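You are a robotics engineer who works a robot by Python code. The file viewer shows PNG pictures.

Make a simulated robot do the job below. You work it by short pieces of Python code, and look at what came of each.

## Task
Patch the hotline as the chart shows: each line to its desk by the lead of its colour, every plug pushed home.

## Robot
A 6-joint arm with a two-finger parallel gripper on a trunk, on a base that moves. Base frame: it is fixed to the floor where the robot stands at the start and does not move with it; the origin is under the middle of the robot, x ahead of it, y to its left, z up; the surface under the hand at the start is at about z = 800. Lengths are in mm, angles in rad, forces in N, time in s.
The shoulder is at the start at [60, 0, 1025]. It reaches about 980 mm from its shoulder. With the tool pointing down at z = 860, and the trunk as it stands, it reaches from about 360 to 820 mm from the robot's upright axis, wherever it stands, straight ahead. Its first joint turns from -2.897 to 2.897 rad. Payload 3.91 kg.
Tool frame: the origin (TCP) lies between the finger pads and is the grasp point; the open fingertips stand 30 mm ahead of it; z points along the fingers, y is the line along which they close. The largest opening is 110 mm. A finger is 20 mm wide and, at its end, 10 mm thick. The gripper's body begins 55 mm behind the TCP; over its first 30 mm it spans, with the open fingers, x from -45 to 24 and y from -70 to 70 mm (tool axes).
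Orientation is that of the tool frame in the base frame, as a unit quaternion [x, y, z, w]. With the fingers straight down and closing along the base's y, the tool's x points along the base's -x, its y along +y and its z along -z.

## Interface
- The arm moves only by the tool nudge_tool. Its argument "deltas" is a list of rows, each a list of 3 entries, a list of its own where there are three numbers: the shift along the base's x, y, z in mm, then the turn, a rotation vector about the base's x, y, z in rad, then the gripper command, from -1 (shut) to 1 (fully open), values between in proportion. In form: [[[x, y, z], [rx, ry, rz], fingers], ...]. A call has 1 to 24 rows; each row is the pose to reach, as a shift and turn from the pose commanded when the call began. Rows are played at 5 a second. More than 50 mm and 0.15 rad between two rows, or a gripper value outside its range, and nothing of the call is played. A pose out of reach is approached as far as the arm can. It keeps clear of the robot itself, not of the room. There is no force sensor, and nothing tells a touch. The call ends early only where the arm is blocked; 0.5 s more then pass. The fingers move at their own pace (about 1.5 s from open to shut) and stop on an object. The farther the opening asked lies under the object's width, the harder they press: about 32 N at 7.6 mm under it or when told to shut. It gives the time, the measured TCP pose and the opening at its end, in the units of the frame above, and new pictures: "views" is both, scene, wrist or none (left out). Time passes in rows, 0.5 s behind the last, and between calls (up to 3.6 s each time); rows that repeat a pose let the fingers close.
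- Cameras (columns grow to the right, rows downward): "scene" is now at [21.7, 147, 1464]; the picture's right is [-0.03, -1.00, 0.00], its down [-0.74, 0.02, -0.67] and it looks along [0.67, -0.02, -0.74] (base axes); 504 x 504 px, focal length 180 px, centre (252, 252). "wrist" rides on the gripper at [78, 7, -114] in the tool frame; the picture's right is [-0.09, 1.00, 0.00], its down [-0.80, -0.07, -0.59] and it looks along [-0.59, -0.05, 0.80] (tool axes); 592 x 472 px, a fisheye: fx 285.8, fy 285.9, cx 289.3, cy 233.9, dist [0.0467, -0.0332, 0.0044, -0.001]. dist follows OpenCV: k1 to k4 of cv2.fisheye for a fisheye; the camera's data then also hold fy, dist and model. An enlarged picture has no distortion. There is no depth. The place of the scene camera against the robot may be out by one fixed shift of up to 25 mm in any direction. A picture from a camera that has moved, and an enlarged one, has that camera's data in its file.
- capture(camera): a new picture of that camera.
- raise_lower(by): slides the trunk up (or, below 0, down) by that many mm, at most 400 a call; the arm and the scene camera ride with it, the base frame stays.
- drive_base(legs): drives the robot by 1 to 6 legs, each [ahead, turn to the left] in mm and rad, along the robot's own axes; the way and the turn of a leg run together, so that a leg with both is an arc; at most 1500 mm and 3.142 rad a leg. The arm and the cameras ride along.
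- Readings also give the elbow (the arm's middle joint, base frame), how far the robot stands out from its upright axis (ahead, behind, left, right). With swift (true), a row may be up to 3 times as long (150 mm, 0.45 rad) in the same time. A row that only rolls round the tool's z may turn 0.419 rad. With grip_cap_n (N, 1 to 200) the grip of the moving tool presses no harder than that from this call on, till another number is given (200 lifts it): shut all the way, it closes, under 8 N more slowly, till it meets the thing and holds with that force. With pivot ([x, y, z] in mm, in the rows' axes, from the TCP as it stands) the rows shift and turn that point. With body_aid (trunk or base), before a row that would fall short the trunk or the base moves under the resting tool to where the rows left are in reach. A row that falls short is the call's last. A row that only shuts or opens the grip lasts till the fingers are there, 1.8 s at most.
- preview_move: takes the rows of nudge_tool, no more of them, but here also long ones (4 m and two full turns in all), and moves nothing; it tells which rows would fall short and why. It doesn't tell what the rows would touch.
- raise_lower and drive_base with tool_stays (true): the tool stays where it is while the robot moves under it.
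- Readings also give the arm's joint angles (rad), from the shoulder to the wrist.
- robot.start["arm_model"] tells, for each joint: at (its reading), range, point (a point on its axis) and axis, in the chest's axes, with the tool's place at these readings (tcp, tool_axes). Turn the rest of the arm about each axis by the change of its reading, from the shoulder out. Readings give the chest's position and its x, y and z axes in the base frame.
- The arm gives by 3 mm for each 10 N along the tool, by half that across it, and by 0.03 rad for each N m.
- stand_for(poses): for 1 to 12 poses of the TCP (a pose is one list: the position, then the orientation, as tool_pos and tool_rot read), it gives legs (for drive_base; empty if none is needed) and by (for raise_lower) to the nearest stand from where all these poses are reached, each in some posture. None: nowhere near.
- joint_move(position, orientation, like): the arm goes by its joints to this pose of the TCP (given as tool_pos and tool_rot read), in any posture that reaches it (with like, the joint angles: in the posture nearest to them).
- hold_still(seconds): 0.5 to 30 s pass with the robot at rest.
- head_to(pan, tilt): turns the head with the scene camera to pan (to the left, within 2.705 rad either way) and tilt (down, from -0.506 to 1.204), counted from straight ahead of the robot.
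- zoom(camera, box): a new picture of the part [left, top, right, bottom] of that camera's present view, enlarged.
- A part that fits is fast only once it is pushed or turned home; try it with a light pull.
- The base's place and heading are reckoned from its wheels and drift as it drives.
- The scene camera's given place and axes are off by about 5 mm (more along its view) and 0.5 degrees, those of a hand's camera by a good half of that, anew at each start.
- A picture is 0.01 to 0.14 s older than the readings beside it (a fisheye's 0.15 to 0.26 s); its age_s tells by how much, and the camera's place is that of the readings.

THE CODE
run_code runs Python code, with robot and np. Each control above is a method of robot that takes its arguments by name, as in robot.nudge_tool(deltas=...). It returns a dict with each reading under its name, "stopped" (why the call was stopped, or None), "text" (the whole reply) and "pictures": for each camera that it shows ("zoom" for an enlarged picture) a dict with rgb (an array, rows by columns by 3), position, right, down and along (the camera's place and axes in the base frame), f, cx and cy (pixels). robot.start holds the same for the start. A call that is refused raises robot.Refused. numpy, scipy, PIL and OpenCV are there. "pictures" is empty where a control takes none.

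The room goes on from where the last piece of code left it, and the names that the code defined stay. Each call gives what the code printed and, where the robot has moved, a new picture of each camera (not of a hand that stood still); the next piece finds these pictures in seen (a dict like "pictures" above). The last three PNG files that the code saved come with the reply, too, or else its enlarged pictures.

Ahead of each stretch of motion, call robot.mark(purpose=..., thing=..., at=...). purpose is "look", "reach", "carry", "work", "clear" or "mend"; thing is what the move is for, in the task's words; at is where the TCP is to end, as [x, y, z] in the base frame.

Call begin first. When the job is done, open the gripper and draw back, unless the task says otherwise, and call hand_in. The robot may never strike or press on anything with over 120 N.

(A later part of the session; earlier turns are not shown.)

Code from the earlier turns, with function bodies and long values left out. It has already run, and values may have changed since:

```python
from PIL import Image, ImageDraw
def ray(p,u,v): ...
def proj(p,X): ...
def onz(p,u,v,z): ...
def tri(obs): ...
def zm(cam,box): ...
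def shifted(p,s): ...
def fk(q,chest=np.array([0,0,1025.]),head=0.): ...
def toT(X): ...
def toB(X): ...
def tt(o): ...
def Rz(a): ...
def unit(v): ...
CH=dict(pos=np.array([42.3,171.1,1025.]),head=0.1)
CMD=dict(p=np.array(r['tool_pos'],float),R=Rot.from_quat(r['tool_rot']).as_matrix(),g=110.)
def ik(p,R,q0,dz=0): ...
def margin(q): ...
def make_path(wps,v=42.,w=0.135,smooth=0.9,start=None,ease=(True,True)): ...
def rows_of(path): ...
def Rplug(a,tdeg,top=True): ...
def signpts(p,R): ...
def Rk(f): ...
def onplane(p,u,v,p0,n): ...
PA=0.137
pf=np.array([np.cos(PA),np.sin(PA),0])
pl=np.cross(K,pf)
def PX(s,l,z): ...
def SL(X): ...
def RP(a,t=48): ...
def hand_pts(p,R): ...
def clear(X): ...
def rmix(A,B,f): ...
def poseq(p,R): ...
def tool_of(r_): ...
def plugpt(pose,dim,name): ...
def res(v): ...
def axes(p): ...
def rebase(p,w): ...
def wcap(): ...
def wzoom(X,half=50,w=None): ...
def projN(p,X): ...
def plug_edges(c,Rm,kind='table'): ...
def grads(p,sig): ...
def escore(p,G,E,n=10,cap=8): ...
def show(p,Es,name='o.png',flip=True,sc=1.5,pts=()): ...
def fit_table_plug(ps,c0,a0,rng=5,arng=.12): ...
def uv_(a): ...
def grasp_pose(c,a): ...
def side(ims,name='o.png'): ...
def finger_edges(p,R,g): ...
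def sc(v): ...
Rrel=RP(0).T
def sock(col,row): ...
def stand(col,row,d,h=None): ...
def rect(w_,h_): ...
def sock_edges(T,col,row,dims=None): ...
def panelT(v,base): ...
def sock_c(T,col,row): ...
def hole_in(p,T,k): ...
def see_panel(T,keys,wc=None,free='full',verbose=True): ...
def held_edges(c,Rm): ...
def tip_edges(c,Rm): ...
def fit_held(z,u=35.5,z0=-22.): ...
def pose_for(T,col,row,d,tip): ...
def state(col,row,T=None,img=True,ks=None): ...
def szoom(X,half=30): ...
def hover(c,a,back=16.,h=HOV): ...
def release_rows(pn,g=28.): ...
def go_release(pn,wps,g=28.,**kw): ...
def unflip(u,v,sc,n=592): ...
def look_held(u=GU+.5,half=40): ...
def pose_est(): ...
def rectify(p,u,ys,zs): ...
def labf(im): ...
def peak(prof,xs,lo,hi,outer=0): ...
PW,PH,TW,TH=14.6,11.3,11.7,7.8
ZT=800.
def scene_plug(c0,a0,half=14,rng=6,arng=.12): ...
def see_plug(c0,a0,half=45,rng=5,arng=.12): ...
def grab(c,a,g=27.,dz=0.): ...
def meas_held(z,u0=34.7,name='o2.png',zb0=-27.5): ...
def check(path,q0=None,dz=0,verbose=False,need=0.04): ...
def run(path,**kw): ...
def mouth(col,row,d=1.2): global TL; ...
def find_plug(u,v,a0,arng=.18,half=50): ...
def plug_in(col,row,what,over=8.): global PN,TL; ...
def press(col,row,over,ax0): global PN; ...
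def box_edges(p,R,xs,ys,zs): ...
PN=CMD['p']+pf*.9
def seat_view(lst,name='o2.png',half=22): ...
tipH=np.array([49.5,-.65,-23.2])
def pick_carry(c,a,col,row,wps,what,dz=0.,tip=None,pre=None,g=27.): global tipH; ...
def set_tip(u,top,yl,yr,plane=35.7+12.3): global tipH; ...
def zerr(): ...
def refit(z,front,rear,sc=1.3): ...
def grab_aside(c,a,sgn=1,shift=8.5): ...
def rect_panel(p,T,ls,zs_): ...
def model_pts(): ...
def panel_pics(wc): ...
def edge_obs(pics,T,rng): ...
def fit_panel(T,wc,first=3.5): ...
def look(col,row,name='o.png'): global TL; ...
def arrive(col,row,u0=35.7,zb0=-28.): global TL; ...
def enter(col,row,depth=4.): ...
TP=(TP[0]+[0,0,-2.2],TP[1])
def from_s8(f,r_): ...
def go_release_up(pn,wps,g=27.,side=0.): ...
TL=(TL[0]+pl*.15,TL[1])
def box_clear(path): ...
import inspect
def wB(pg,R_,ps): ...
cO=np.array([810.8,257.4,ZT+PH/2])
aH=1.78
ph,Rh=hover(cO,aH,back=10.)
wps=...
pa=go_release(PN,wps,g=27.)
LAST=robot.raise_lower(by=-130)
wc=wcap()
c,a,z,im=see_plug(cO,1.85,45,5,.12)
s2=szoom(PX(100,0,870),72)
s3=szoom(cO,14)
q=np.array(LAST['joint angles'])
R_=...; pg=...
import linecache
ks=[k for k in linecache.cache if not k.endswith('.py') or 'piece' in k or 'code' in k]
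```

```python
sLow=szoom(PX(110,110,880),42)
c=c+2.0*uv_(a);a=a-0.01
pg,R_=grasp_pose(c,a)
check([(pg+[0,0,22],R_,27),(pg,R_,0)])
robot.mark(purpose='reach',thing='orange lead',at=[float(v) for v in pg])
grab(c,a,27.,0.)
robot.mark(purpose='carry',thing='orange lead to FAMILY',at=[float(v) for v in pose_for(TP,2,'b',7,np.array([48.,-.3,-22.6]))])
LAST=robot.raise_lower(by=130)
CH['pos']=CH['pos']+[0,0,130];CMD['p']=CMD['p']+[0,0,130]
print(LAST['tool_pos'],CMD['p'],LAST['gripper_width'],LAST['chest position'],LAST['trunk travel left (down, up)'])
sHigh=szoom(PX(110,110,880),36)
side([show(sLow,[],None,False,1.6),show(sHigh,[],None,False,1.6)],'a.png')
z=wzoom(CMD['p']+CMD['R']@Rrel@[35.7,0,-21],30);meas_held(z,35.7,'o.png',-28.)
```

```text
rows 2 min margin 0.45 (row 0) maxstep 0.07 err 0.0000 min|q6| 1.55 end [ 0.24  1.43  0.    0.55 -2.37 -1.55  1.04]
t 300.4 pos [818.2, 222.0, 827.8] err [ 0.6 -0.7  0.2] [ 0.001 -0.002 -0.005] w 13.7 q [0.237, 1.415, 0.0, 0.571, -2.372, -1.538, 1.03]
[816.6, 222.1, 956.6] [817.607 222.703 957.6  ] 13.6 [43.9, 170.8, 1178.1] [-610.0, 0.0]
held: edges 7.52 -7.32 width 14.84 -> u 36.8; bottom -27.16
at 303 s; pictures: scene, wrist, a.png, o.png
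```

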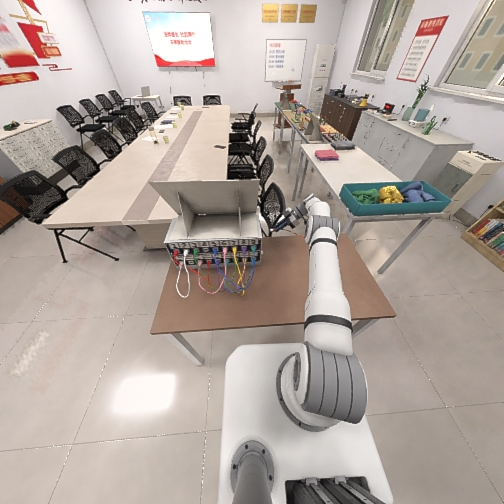

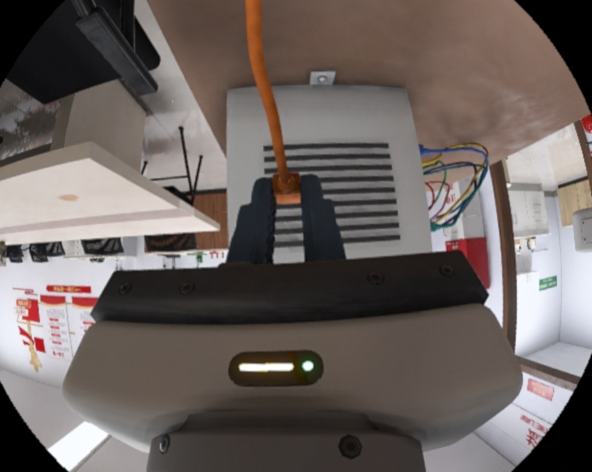

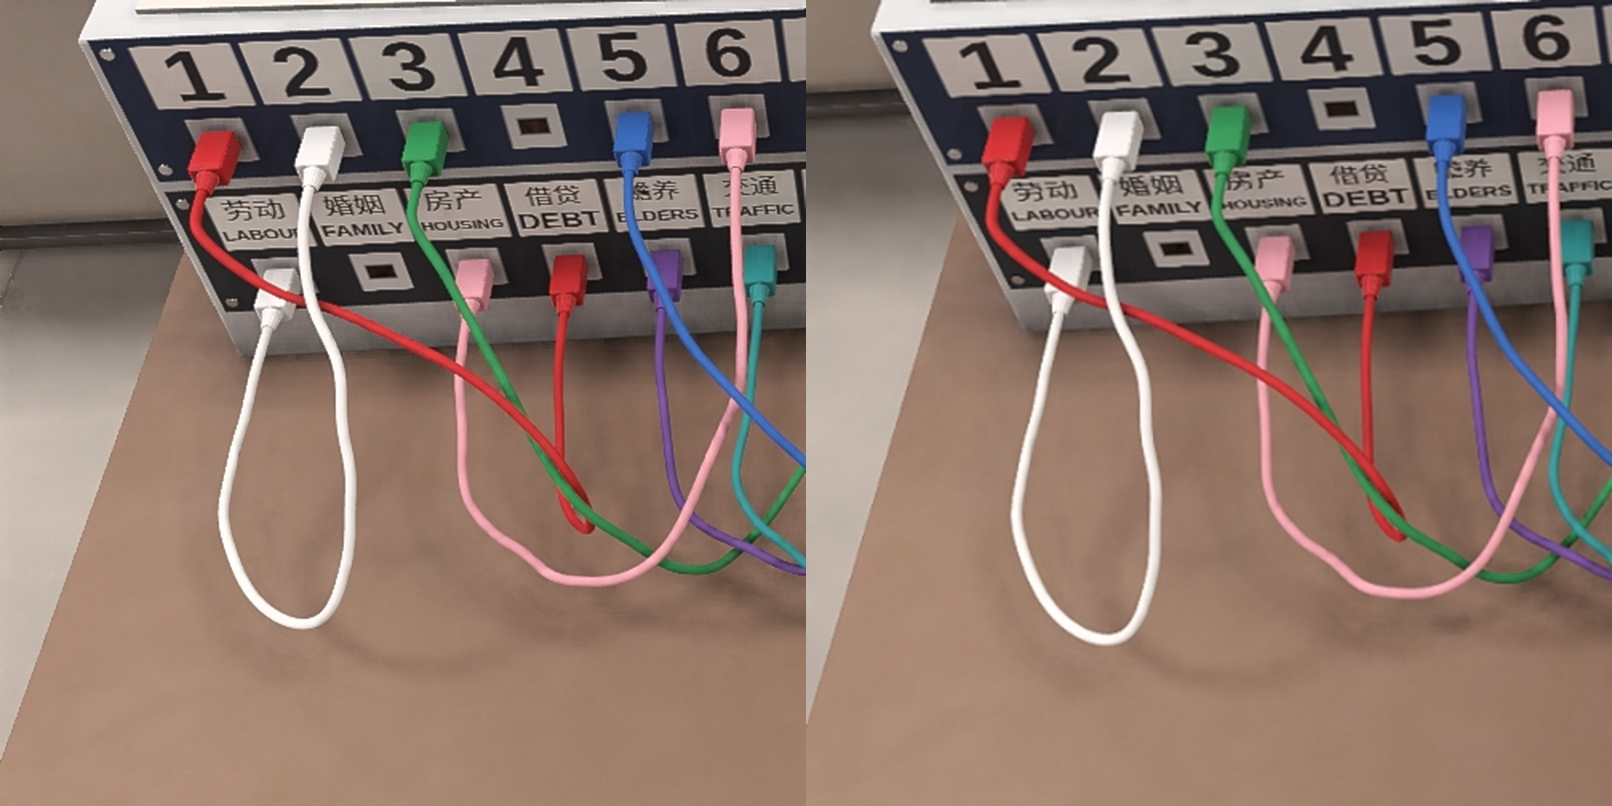

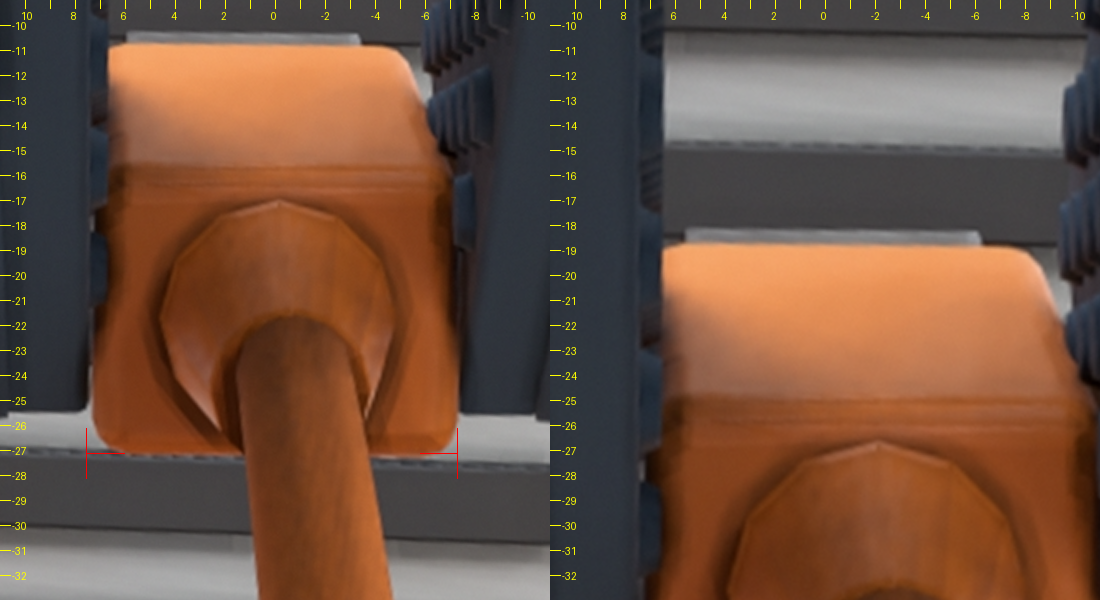

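```python
def tri2(pA,uvA,pB,uvB):
    o1,d1=ray(pA,*uvA);o2,d2=ray(pB,*uvB);d1=d1/np.linalg.norm(d1);d2=d2/np.linalg.norm(d2)
    t=np.linalg.lstsq(np.c_[d1,-d2],o2-o1,rcond=None)[0];X1=o1+d1*t[0];X2=o2+d2*t[1]
    return (X1+X2)/2,np.linalg.norm(X1-X2)
def tri_curve(A,B):
    B=np.array(B,float);B[:,0]-=806;tt=np.linspace(0,len(B)-1,200);Bd=np.c_[np.interp(tt,range(len(B)),B[:,0]),np.interp(tt,range(len(B)),B[:,1])]
    out=[]
    for i,a_ in enumerate(A):
        cand=[(tri2(sLow,np.array(a_)/1.6,sHigh,b/1.6)) for b,t in zip(Bd,tt) if abs(t-i)<.8]
        X,e=min(cand,key=lambda x:x[1]);out.append(X);print(SL(X).round(0),round(e,2),end='; ')
    print();return np.array(out)
print(sLow['position'],sHigh['position'])
for nm,A,B in [('hole b2',(383,271),(1176-806,248)),('hole t4',(534,126),(1340-806,108)),('white apex',(303,624),(1108-806,639)),('pink apex',(590,581),(1412-806,594)),('red apex',(586,528),(1400-806,536)),('green apex',(697,570),(1515-806,578)),('red x white',(308,303),(1112-806,304))]:
    X,e=tri2(sLow,np.array(A)/1.6,sHigh,np.array(B)/1.6);print(nm,SL(X).round(0),round(e,1))
print('red');tri_curve([(197,230),(230,268),(280,293),(350,322),(420,352),(480,385),(530,430),(575,490)],[(992,220),(1025,262),(1075,290),(1150,320),(1220,353),(1285,388),(1340,435),(1388,495)])
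print('green');tri_curve([(414,215),(450,280),(490,355),(530,435),(575,500),(640,550)],[(1217,205),(1255,275),(1298,355),(1340,440),(1385,505),(1455,558)])
for nm,pts,zs in [('white top',[(305,240),(318,320),(340,375),(345,450),(350,510),(340,590)],[940,920,905,885,870,850]),('pink bottom',[(462,340),(460,400),(463,480),(490,535),(545,572)],[858,855,850,850,855])]:
    print(nm,[SL(onz(sLow,u/1.6,v/1.6,z_)).round(0) for (u,v),z_ in zip(pts,zs)])
print(SL(sock_c(TP,2,'b')),SL(sock_c(TP,4,'t')))
```

```text
[  36.074  317.527 1478.3  ] [  35.974  317.627 1601.2  ]
hole b2 [-12. 152. 846.] 0.9
hole t4 [-12.  56. 938.] 0.6
white apex [189. 153. 832.] 1.3
pink apex [186.  24. 850.] 3.4
red apex [153.  32. 842.] 0.8
green apex [164. -15. 820.] 0.6
red x white [ 81. 146. 921.] 1.1
red
[ 28. 208. 919.] 0.98; [ 44. 194. 909.] 0.06; [ 65. 165. 913.] 0.26; [ 76. 135. 903.] 0.08; [ 98. 100. 905.] 0.33; [114.  73. 898.] 0.14; [124.  54. 878.] 0.14; [120.  44. 828.] 0.07; 
green
[ 29. 109. 923.] 0.03; [ 66.  88. 917.] 0.05; [ 86.  75. 887.] 0.03; [119.  56. 869.] 0.04; [139.  38. 845.] 0.02; [152.  12. 822.] 0.24; 
white top [array([ 60., 147., 940.]), array([ 90., 141., 920.]), array([110., 132., 905.]), array([136., 131., 885.]), array([157., 129., 870.]), array([185., 133., 850.])]
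pink bottom [array([ 49., 100., 858.]), array([ 85.,  96., 855.]), array([128.,  89., 850.]), array([160.,  73., 850.]), array([185.,  45., 855.])]
[ -1.154 147.226 859.547] [ -1.154  52.826 949.547]
at 303 s; pictures: none, as the robot has not moved
```

```python
set_tip(39.0,-18.2,5.5,-6.3)
ps=pose_for(TP,2,'b',7,tipH);print(SL(ps))
wps=[(PX(60,-348,905),RP(PA+1.68),0),(PX(240,-338,868),RP(PA+1.7),0),(PX(292,-215,862),RP(PA+1.7),0),(PX(300,-40,866),RP(PA+1.62),0),(PX(305,140,876),RP(PA+1.5),0),(PX(298,275,895),RP(PA+1.15),0),(PX(232,212,905),RP(PA+.35),0),(PX(155,174,899),RP(PA),0,.8),(ps-pf*26+pl*21+[0,0,7],RP(PA),0,.6),(ps-pf*7+pl*5+[0,0,1],RP(PA),0,.35),(ps,RP(PA),0,.12)]
pa=make_path(wps);check(pa);print(box_clear(pa))
robot.mark(purpose='carry',thing='orange lead to FAMILY',at=[float(v) for v in ps])
run(pa);print(LAST['chest position']);z=arrive(2,'b',35.7)
wc=wcap();Image.fromarray(wc[1]['rgb']).rotate(180).resize((1184,944),Image.LANCZOS).save('b.png')
```

```text
tipH [ 51.3    -0.488 -22.68 ]
[ 57.146 147.715 882.227]
rows 42 min margin 0.14 (row 15) maxstep 0.22 err 0.0000 min|q6| 0.62 end [-0.91  1.09  0.    1.61  1.32 -0.63 -0.59]
[74, 76, 78, 81, 83, 91, 113, 143, 172, 191, 200, 203, 211, 215, 215, 219, 223, 226, 230, 233, 235, 236, 238, 240, 241, 240, 234, 222, 211, 202, 190, 174, 154, 134, 111, 87, 65, 48, 38, 32, 29, 28]
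t 308.1 pos [316.3, 593.7, 872.5] err [-1.4 -0.6 -1.5] [-0.001  0.003  0.001] w 13.6 q [-0.763, 0.944, 0.0, 2.29, -0.744, -0.904, -0.082]
t 312.4 pos [555.5, 674.5, 882.0] err [-0.1  0.2 -0.2] [-0.001  0.006  0.001] w 13.7 q [-0.904, 1.073, 0.0, 1.616, 1.333, -0.62, -0.611]
[43.7, 170.8, 1178.5]
edges 76 / 80 rms 0.11 hole in hand [ 59.71  -3.36 -22.38] rot [ 0.005  0.02  -0.001]
held: edges 7.00 -7.04 width 14.04 -> u 45.1; bottom -29.36
at 312 s; pictures: scene, wrist, o.png, b.png
```

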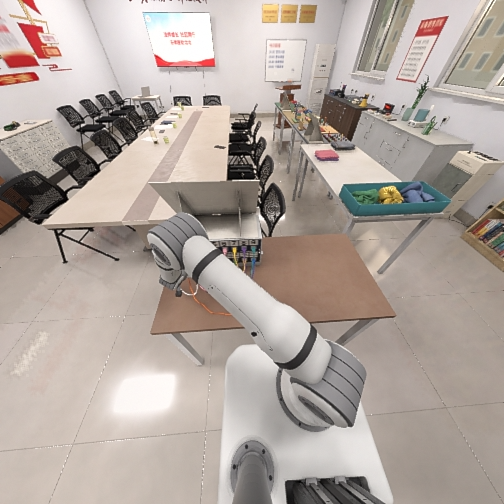

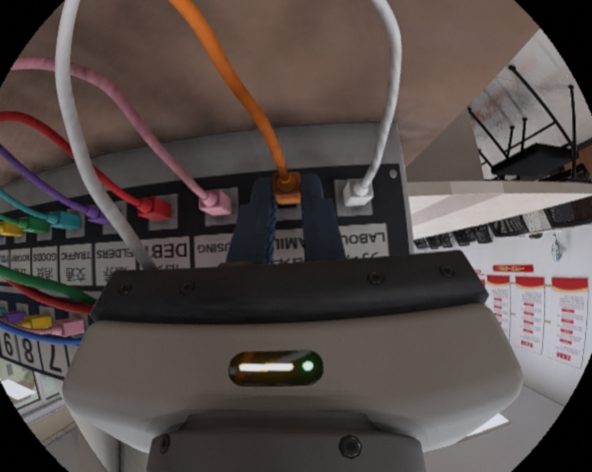

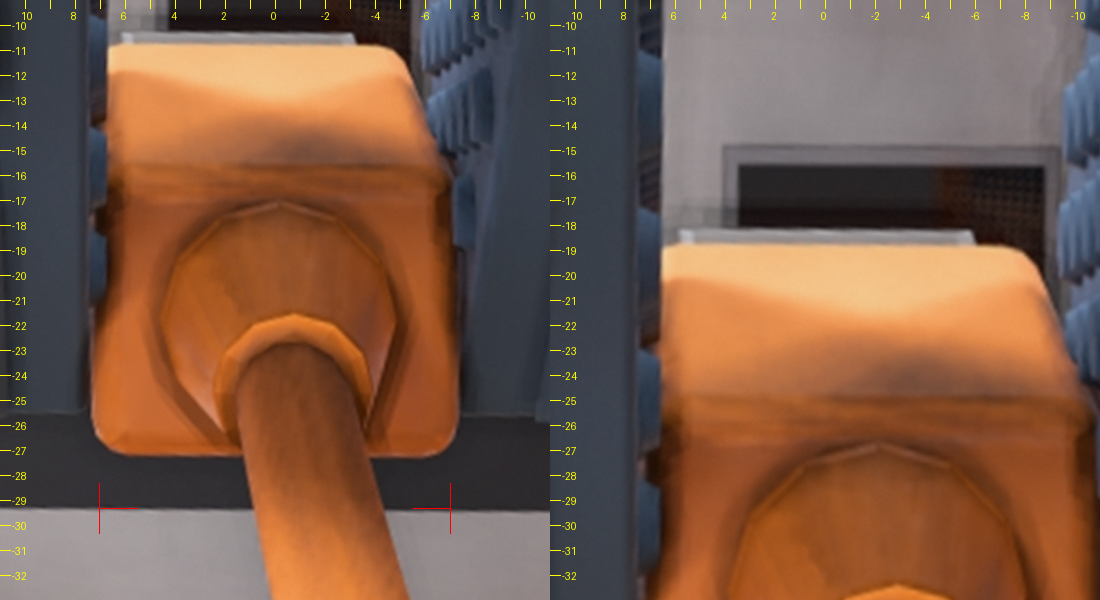

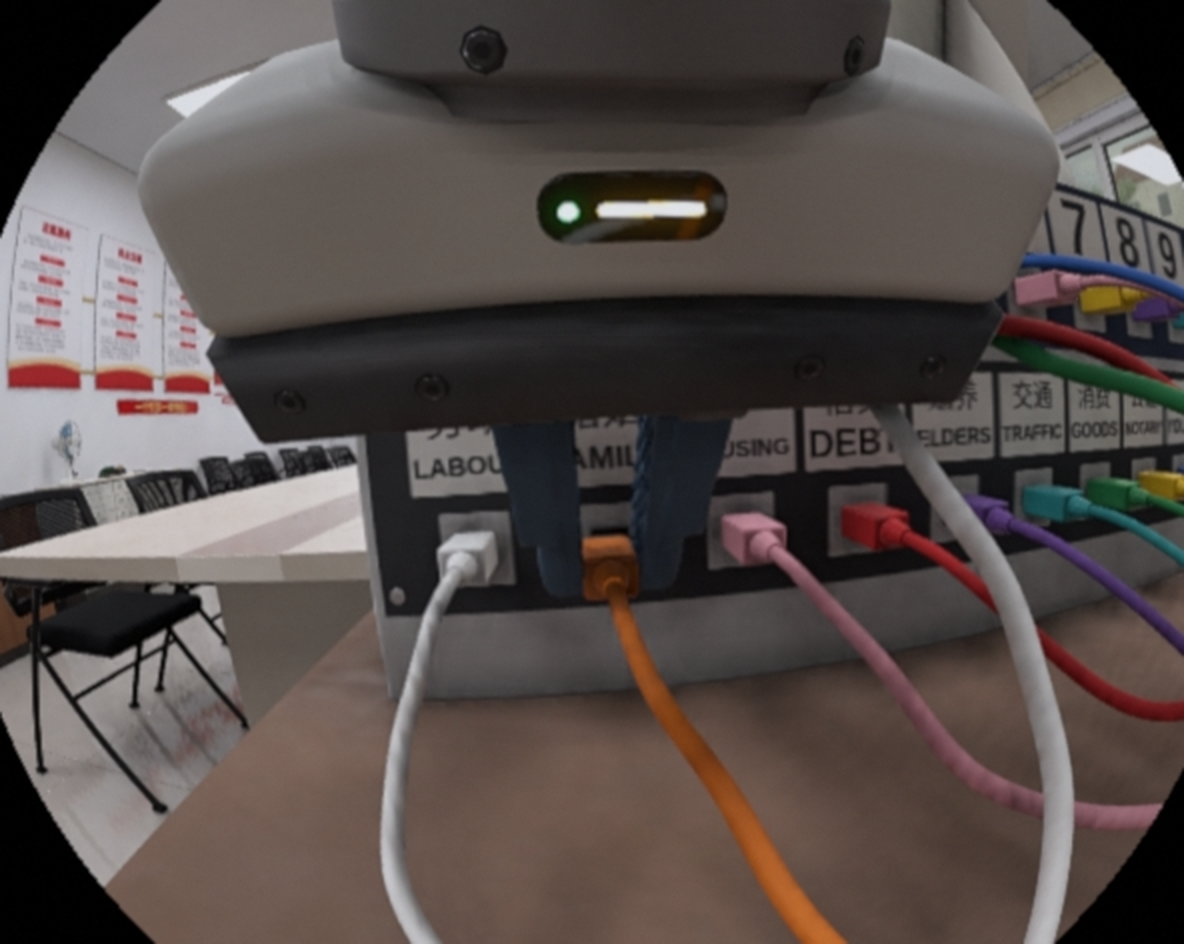

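```python
CH['pos'][2]=1178.5
set_tip(38.7,-18.2,5.8,-6.05)
e=plug_in(2,'b','orange plug into FAMILY');print(e)
s=szoom(PX(230,0,800),55);show(s,[],'o2.png',False,1.8)
```

```text
tipH [ 51.     -0.196 -22.618]
t 313.7 pos [567.8, 673.6, 882.1] err [-1.3  0.6 -0.4] [-0.001  0.008  0.001] w 13.7 q [-0.885, 1.079, 0.0, 1.599, 1.332, -0.604, -0.63]
edges 79 / 81 rms 0.11 tip->hole [-3.41  0.28 -0.28]
t 315.6 pos [575.4, 673.9, 881.7] err [ 0.6 -0.2 -0.5] [ 0.002 -0.004  0.002] w 13.6 q [-0.876, 1.089, 0.0, 1.58, 1.321, -0.607, -0.63]
edges 77 / 80 rms 0.13 tip->hole [-13.6    0.21  -0.14]
arm pulls by 3.3 mm
[-13.598   0.213  -0.145]
at 316 s; pictures: scene, wrist, o.png, o2.png
```

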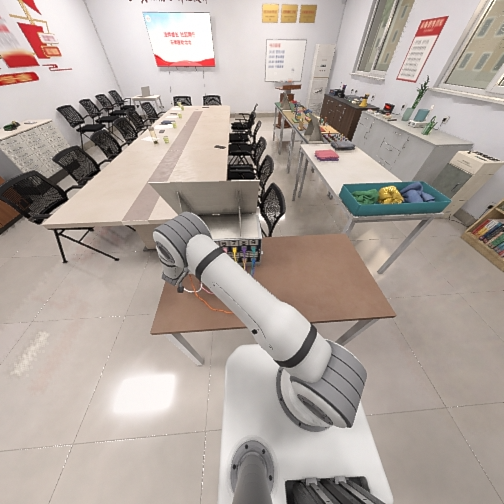

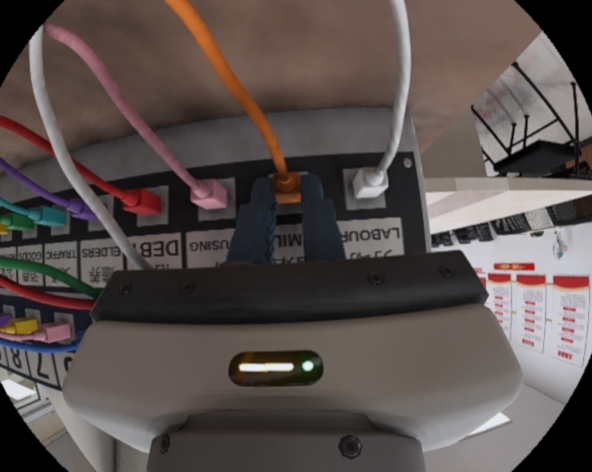

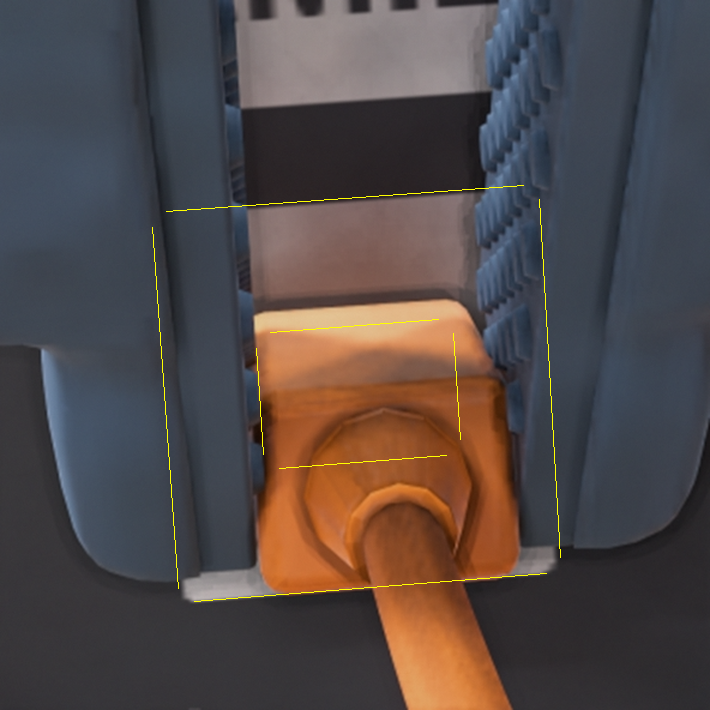

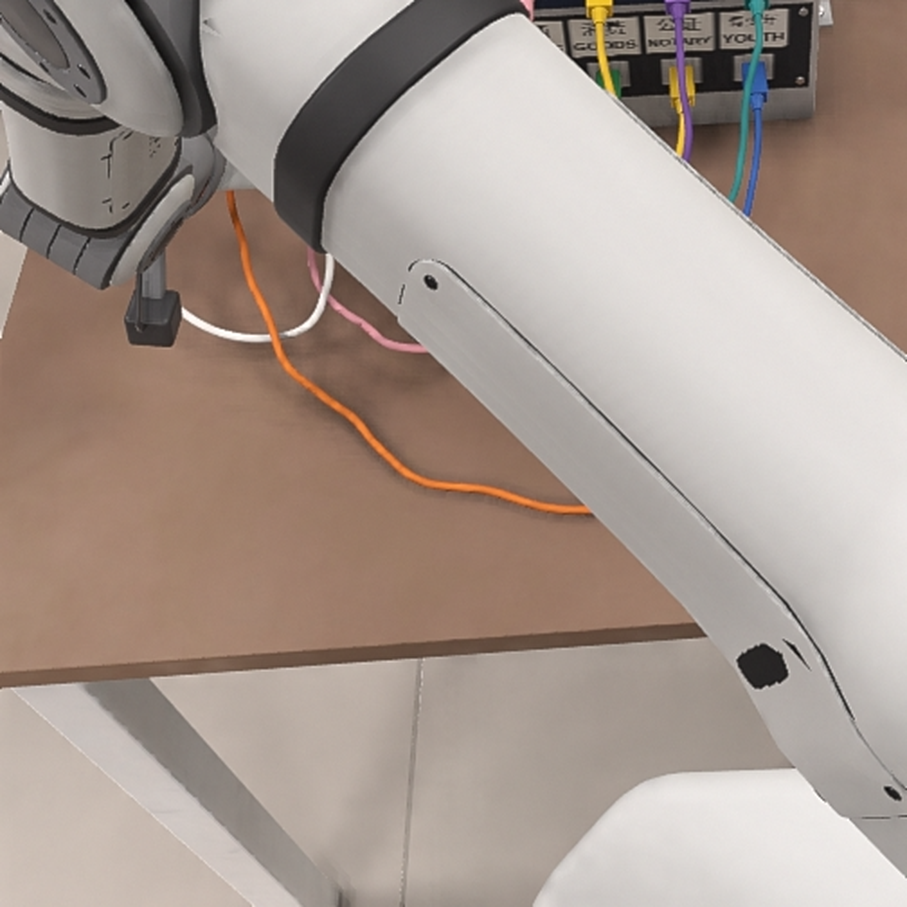

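```python
pts=[(231,192,853),(248,275,848),(275,340,840),(295,375,830),(350,415,812),(385,455,805),(425,482,803),(485,490,803),(545,508,803),(590,510,803)]
P_=np.array([SL(onz(s,u/1.8,v/1.8,z_)) for u,v,z_ in pts]);print(P_.round(0))
L_=np.linalg.norm(np.diff(np.r_[[[0,147,860]],P_],axis=0),axis=1).sum();print(L_,470-L_)
print(SL(PN))
```

```text
[[ 73. 143. 853.]
 [130. 125. 848.]
 [170. 105. 840.]
 [188.  94. 830.]
 [205.  64. 812.]
 [228.  43. 805.]
 [245.  19. 803.]
 [252. -15. 803.]
 [264. -48. 803.]
 [267. -73. 803.]]
397.30713493181395 72.69286506818605
[ 35.838 144.828 882.187]
at 316 s; pictures: none, as the robot has not moved
```

```python
cE=PX(270,-136,ZT+PH/2);aa=PA-np.pi/2-.05
ph,Rh=hover(cE,aa,back=14,h=58)
pa=go_release(PN,[(PX(165,148,932),RP(PA-.08),27),(PX(255,60,938),RP(PA-1.1),27),(ph+[0,14,12],RP(aa+.1),27),(ph,Rh,27,.5)],g=27.)
check(pa)
robot.mark(purpose='reach',thing='free end of the orange lead',at=[float(v) for v in grasp_pose(cE,aa)[0]])
run(pa);pose_est()
wc=wcap();Image.fromarray(wc[1]['rgb']).rotate(180).resize((1184,944),Image.LANCZOS).save('b.png')
```

```text
rows 21 min margin 0.31 (row 20) maxstep 0.14 err 0.0000 min|q6| 0.60 end [-0.87  0.96  0.    1.96  2.56 -1.02 -0.16]
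t 320.3 pos [379.5, 411.9, 883.7] err [ 0.2 -0.8 -1.9] [ 0.004 -0.     0.003] w 26.9 q [-0.869, 0.963, 0.0, 1.958, 2.552, -1.011, -0.164]
err tool [ 0.2 -0.8 -1.9] cam [ 1.  -2.8 -0.2] fk [ 1.5 -1.  -0. ]
at 320 s; pictures: scene, wrist, b.png
```

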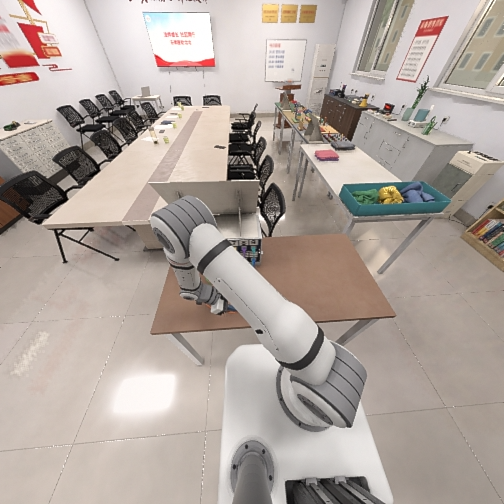

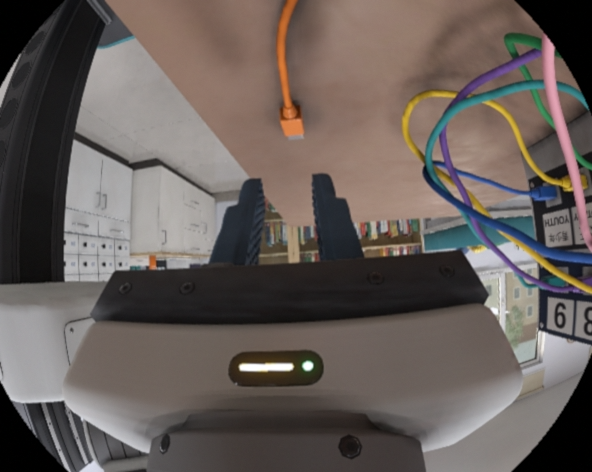

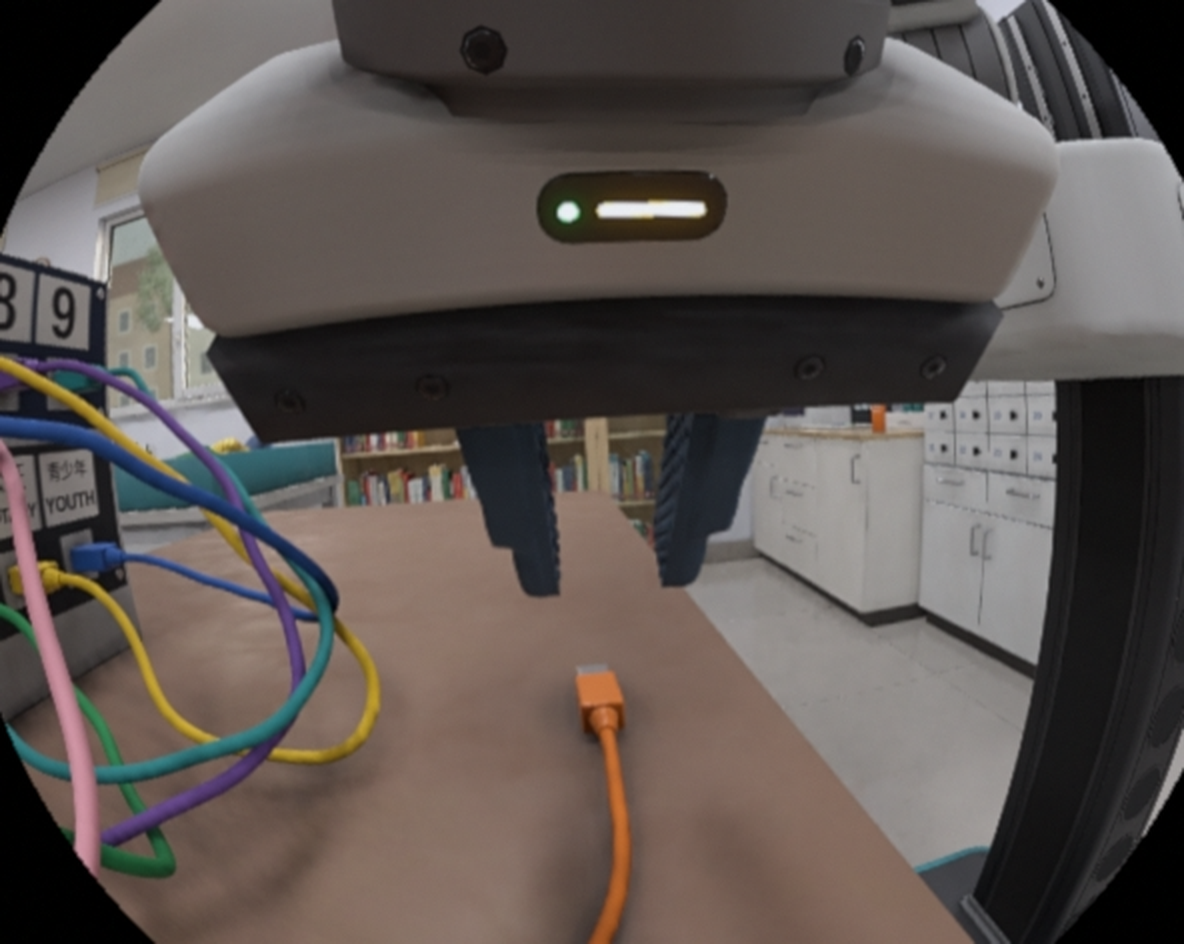

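```python
c,a,z,im=find_plug(293,135,aa+.12,half=45)
print(a-aa)
```

```text
plug [390.6 349.6 805.6] -1.425 score 2.69 SL [ 265. -151.  806.] vs guess [0.7 1.3 0. ]
0.05869157194049657
at 320 s; pictures: o.png
```

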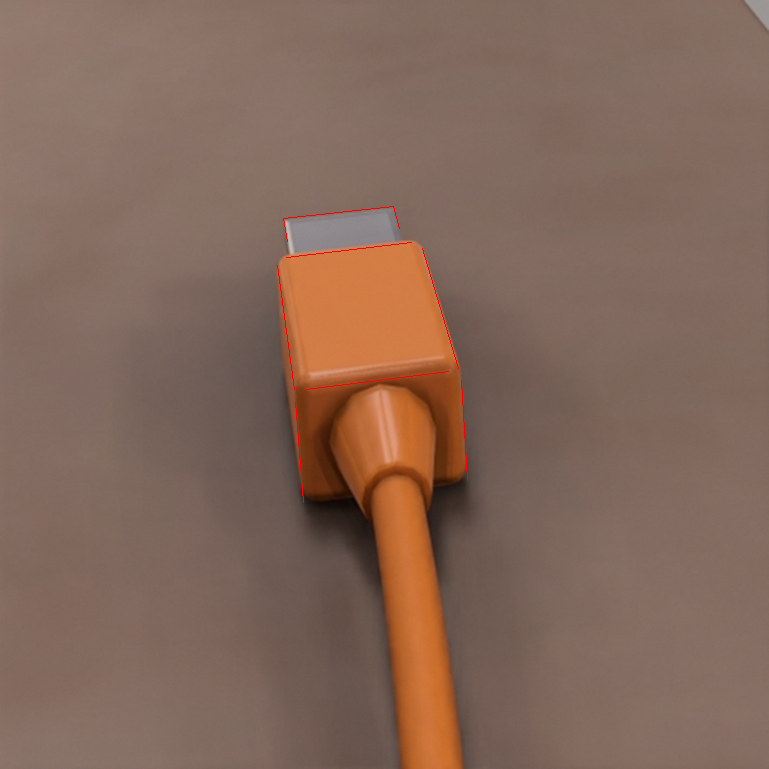

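```python
z=pick_carry(c,a,4,'t',lambda pg,R_,ps:[(pg+[0,3,55],R_,0,.6),(PX(245,-30,985),RP(PA-1.1),0),(PX(165,55,1008),RP(PA-.3),0),(ps-pf*30+[0,0,3],RP(PA),0),(ps,RP(PA),0,.35)],'free end of the orange lead to line 4')
wc=wcap();Image.fromarray(wc[1]['rgb']).rotate(180).resize((1184,944),Image.LANCZOS).save('b.png')
seat_view([(2,'b'),(5,'t'),(1,'b')])
```

```text
rows 19 min margin 0.43 (row 3) maxstep 0.20 err 0.0000 min|q6| 0.58 end [-0.78  0.8   0.    1.92  1.15 -0.58 -0.53]
t 322.3 pos [386.6, 383.6, 828.7] err [ 1.1 -0.3  1.1] [0.002 0.001 0.001] w 13.9 q [-0.838, 1.089, 0.0, 1.962, 2.414, -0.901, -0.082]
t 326.2 pos [573.1, 580.0, 972.5] err [ 1.3 -1.1  0.3] [-0.001 -0.001 -0.002] w 13.9 q [-0.777, 0.796, 0.0, 1.922, 1.154, -0.583, -0.532]
edges 378 / 397 rms 0.14 hole in hand [ 57.28  -1.74 -23.07] rot [0.006 0.004 0.001]
held: edges 7.40 -7.32 width 14.72 -> u 38.0; bottom -27.24
at 326 s; pictures: scene, wrist, o.png, b.png, o2.png
```

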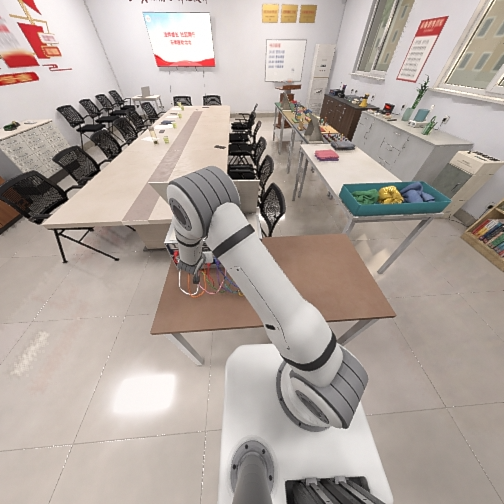

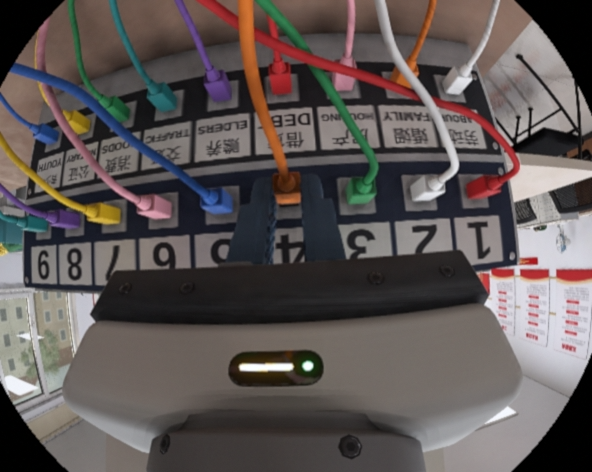

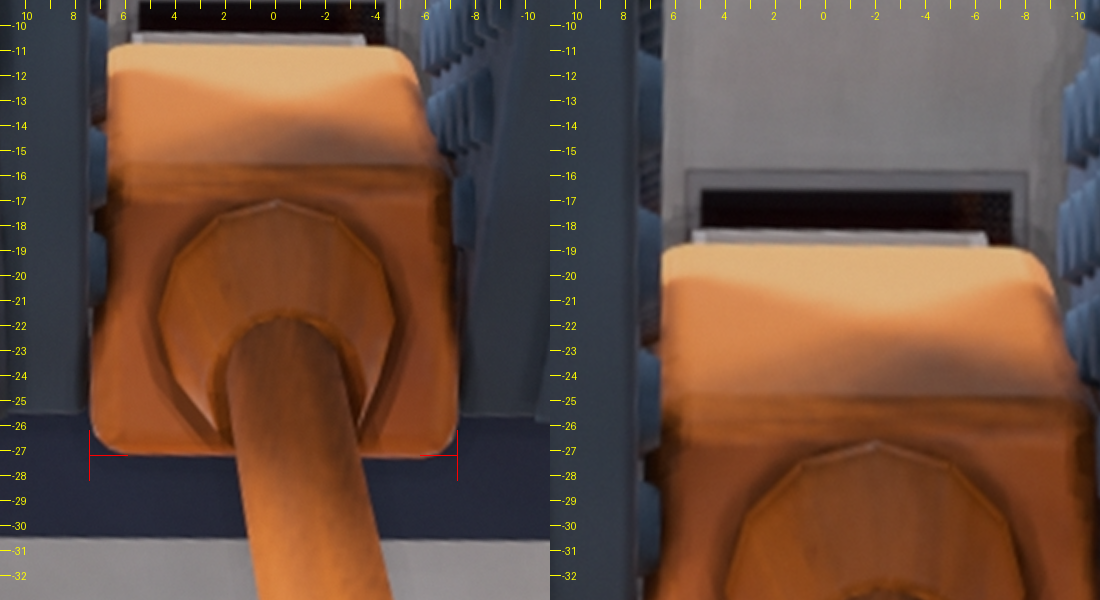

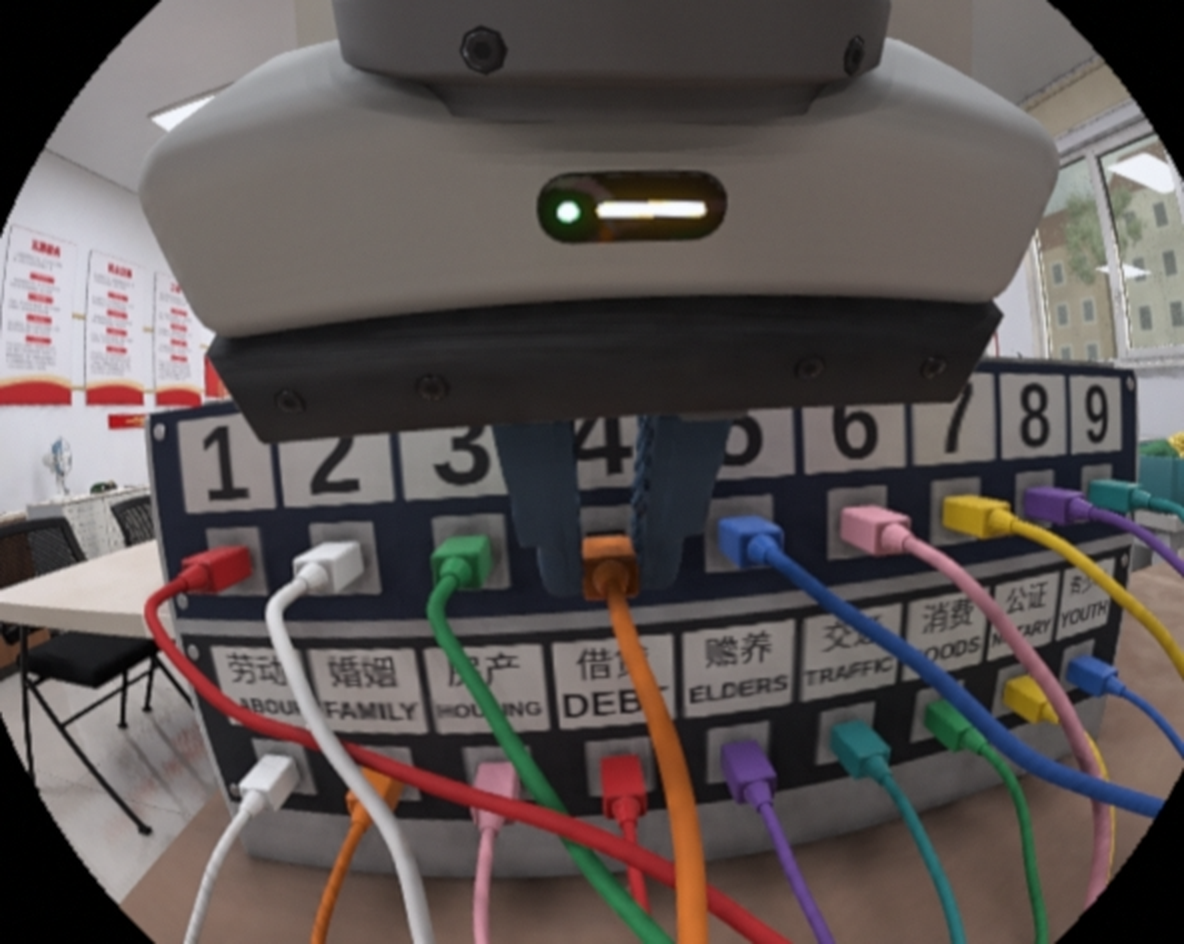

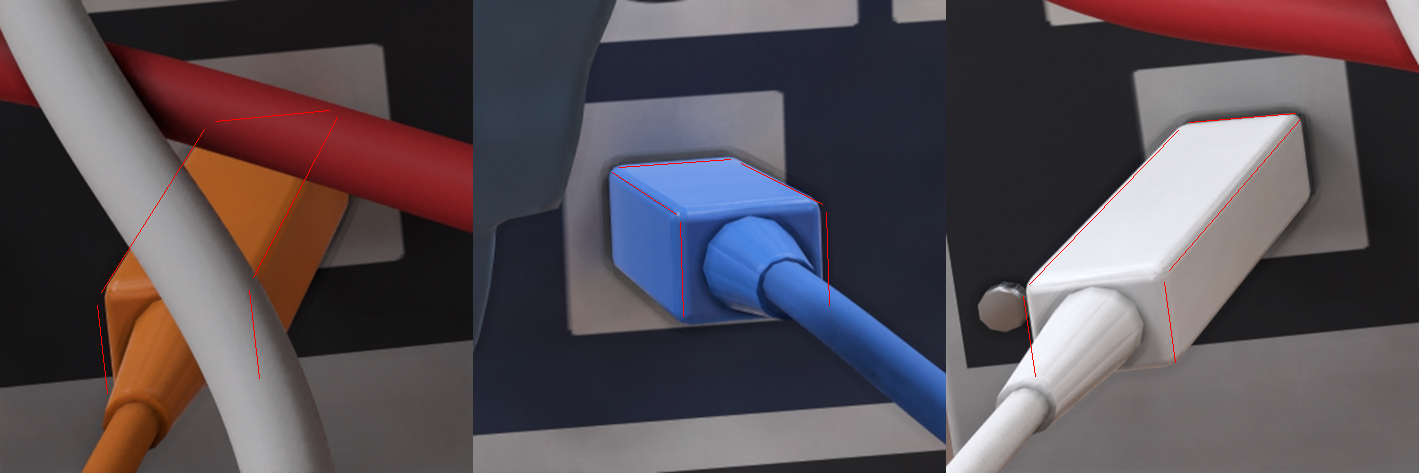

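```python
set_tip(38.0,-18.2,5.25,-6.55)
e=plug_in(4,'t','orange plug into line 4');print(e)
def seat_grid(lst,name,half=20,sc=.55,n=6):
    wc=wcap();ims=[]
    for k in lst:
        zz=wzoom(sock_c(TL,*k)-pf*9,half,wc);ims.append(show(zz,[(plug_edges(sock_c(TL,*k),TL[1])[:5],'red')],None,sc=sc))
    w,h=ims[0].size;im=Image.new('RGB',(w*n,h*int(np.ceil(len(ims)/n))))
    for i,x in enumerate(ims): im.paste(x,((i%n)*w,(i//n)*h))
    im.save(name)
seat_grid([(c_,'t') for c_ in (1,2,3,5,6,7,8,9)],'a.png',sc=.7,n=4)
seat_grid([(c_,'b') for c_ in range(1,10)],'b.png',sc=.6,n=5)
```

```text
tipH [ 50.3    -0.7   -22.474]
t 327.6 pos [583.0, 581.9, 972.1] err [-0.3  0.3  0.4] [-0.002  0.002 -0.004] w 13.8 q [-0.761, 0.808, 0.0, 1.897, 1.157, -0.571, -0.553]
edges 351 / 378 rms 0.13 tip->hole [-4.64  0.07 -0.04]
t 329.5 pos [589.4, 581.4, 972.2] err [ 0.3 -1.1  0.6] [-0.001  0.    -0.002] w 13.8 q [-0.754, 0.813, 0.0, 1.88, 1.162, -0.565, -0.567]
edges 333 / 358 rms 0.13 tip->hole [-12.55   0.28  -0.07]
arm pulls by 2.2 mm
[-12.546   0.278  -0.071]
at 329 s; pictures: scene, wrist, o.png, a.png, b.png
```

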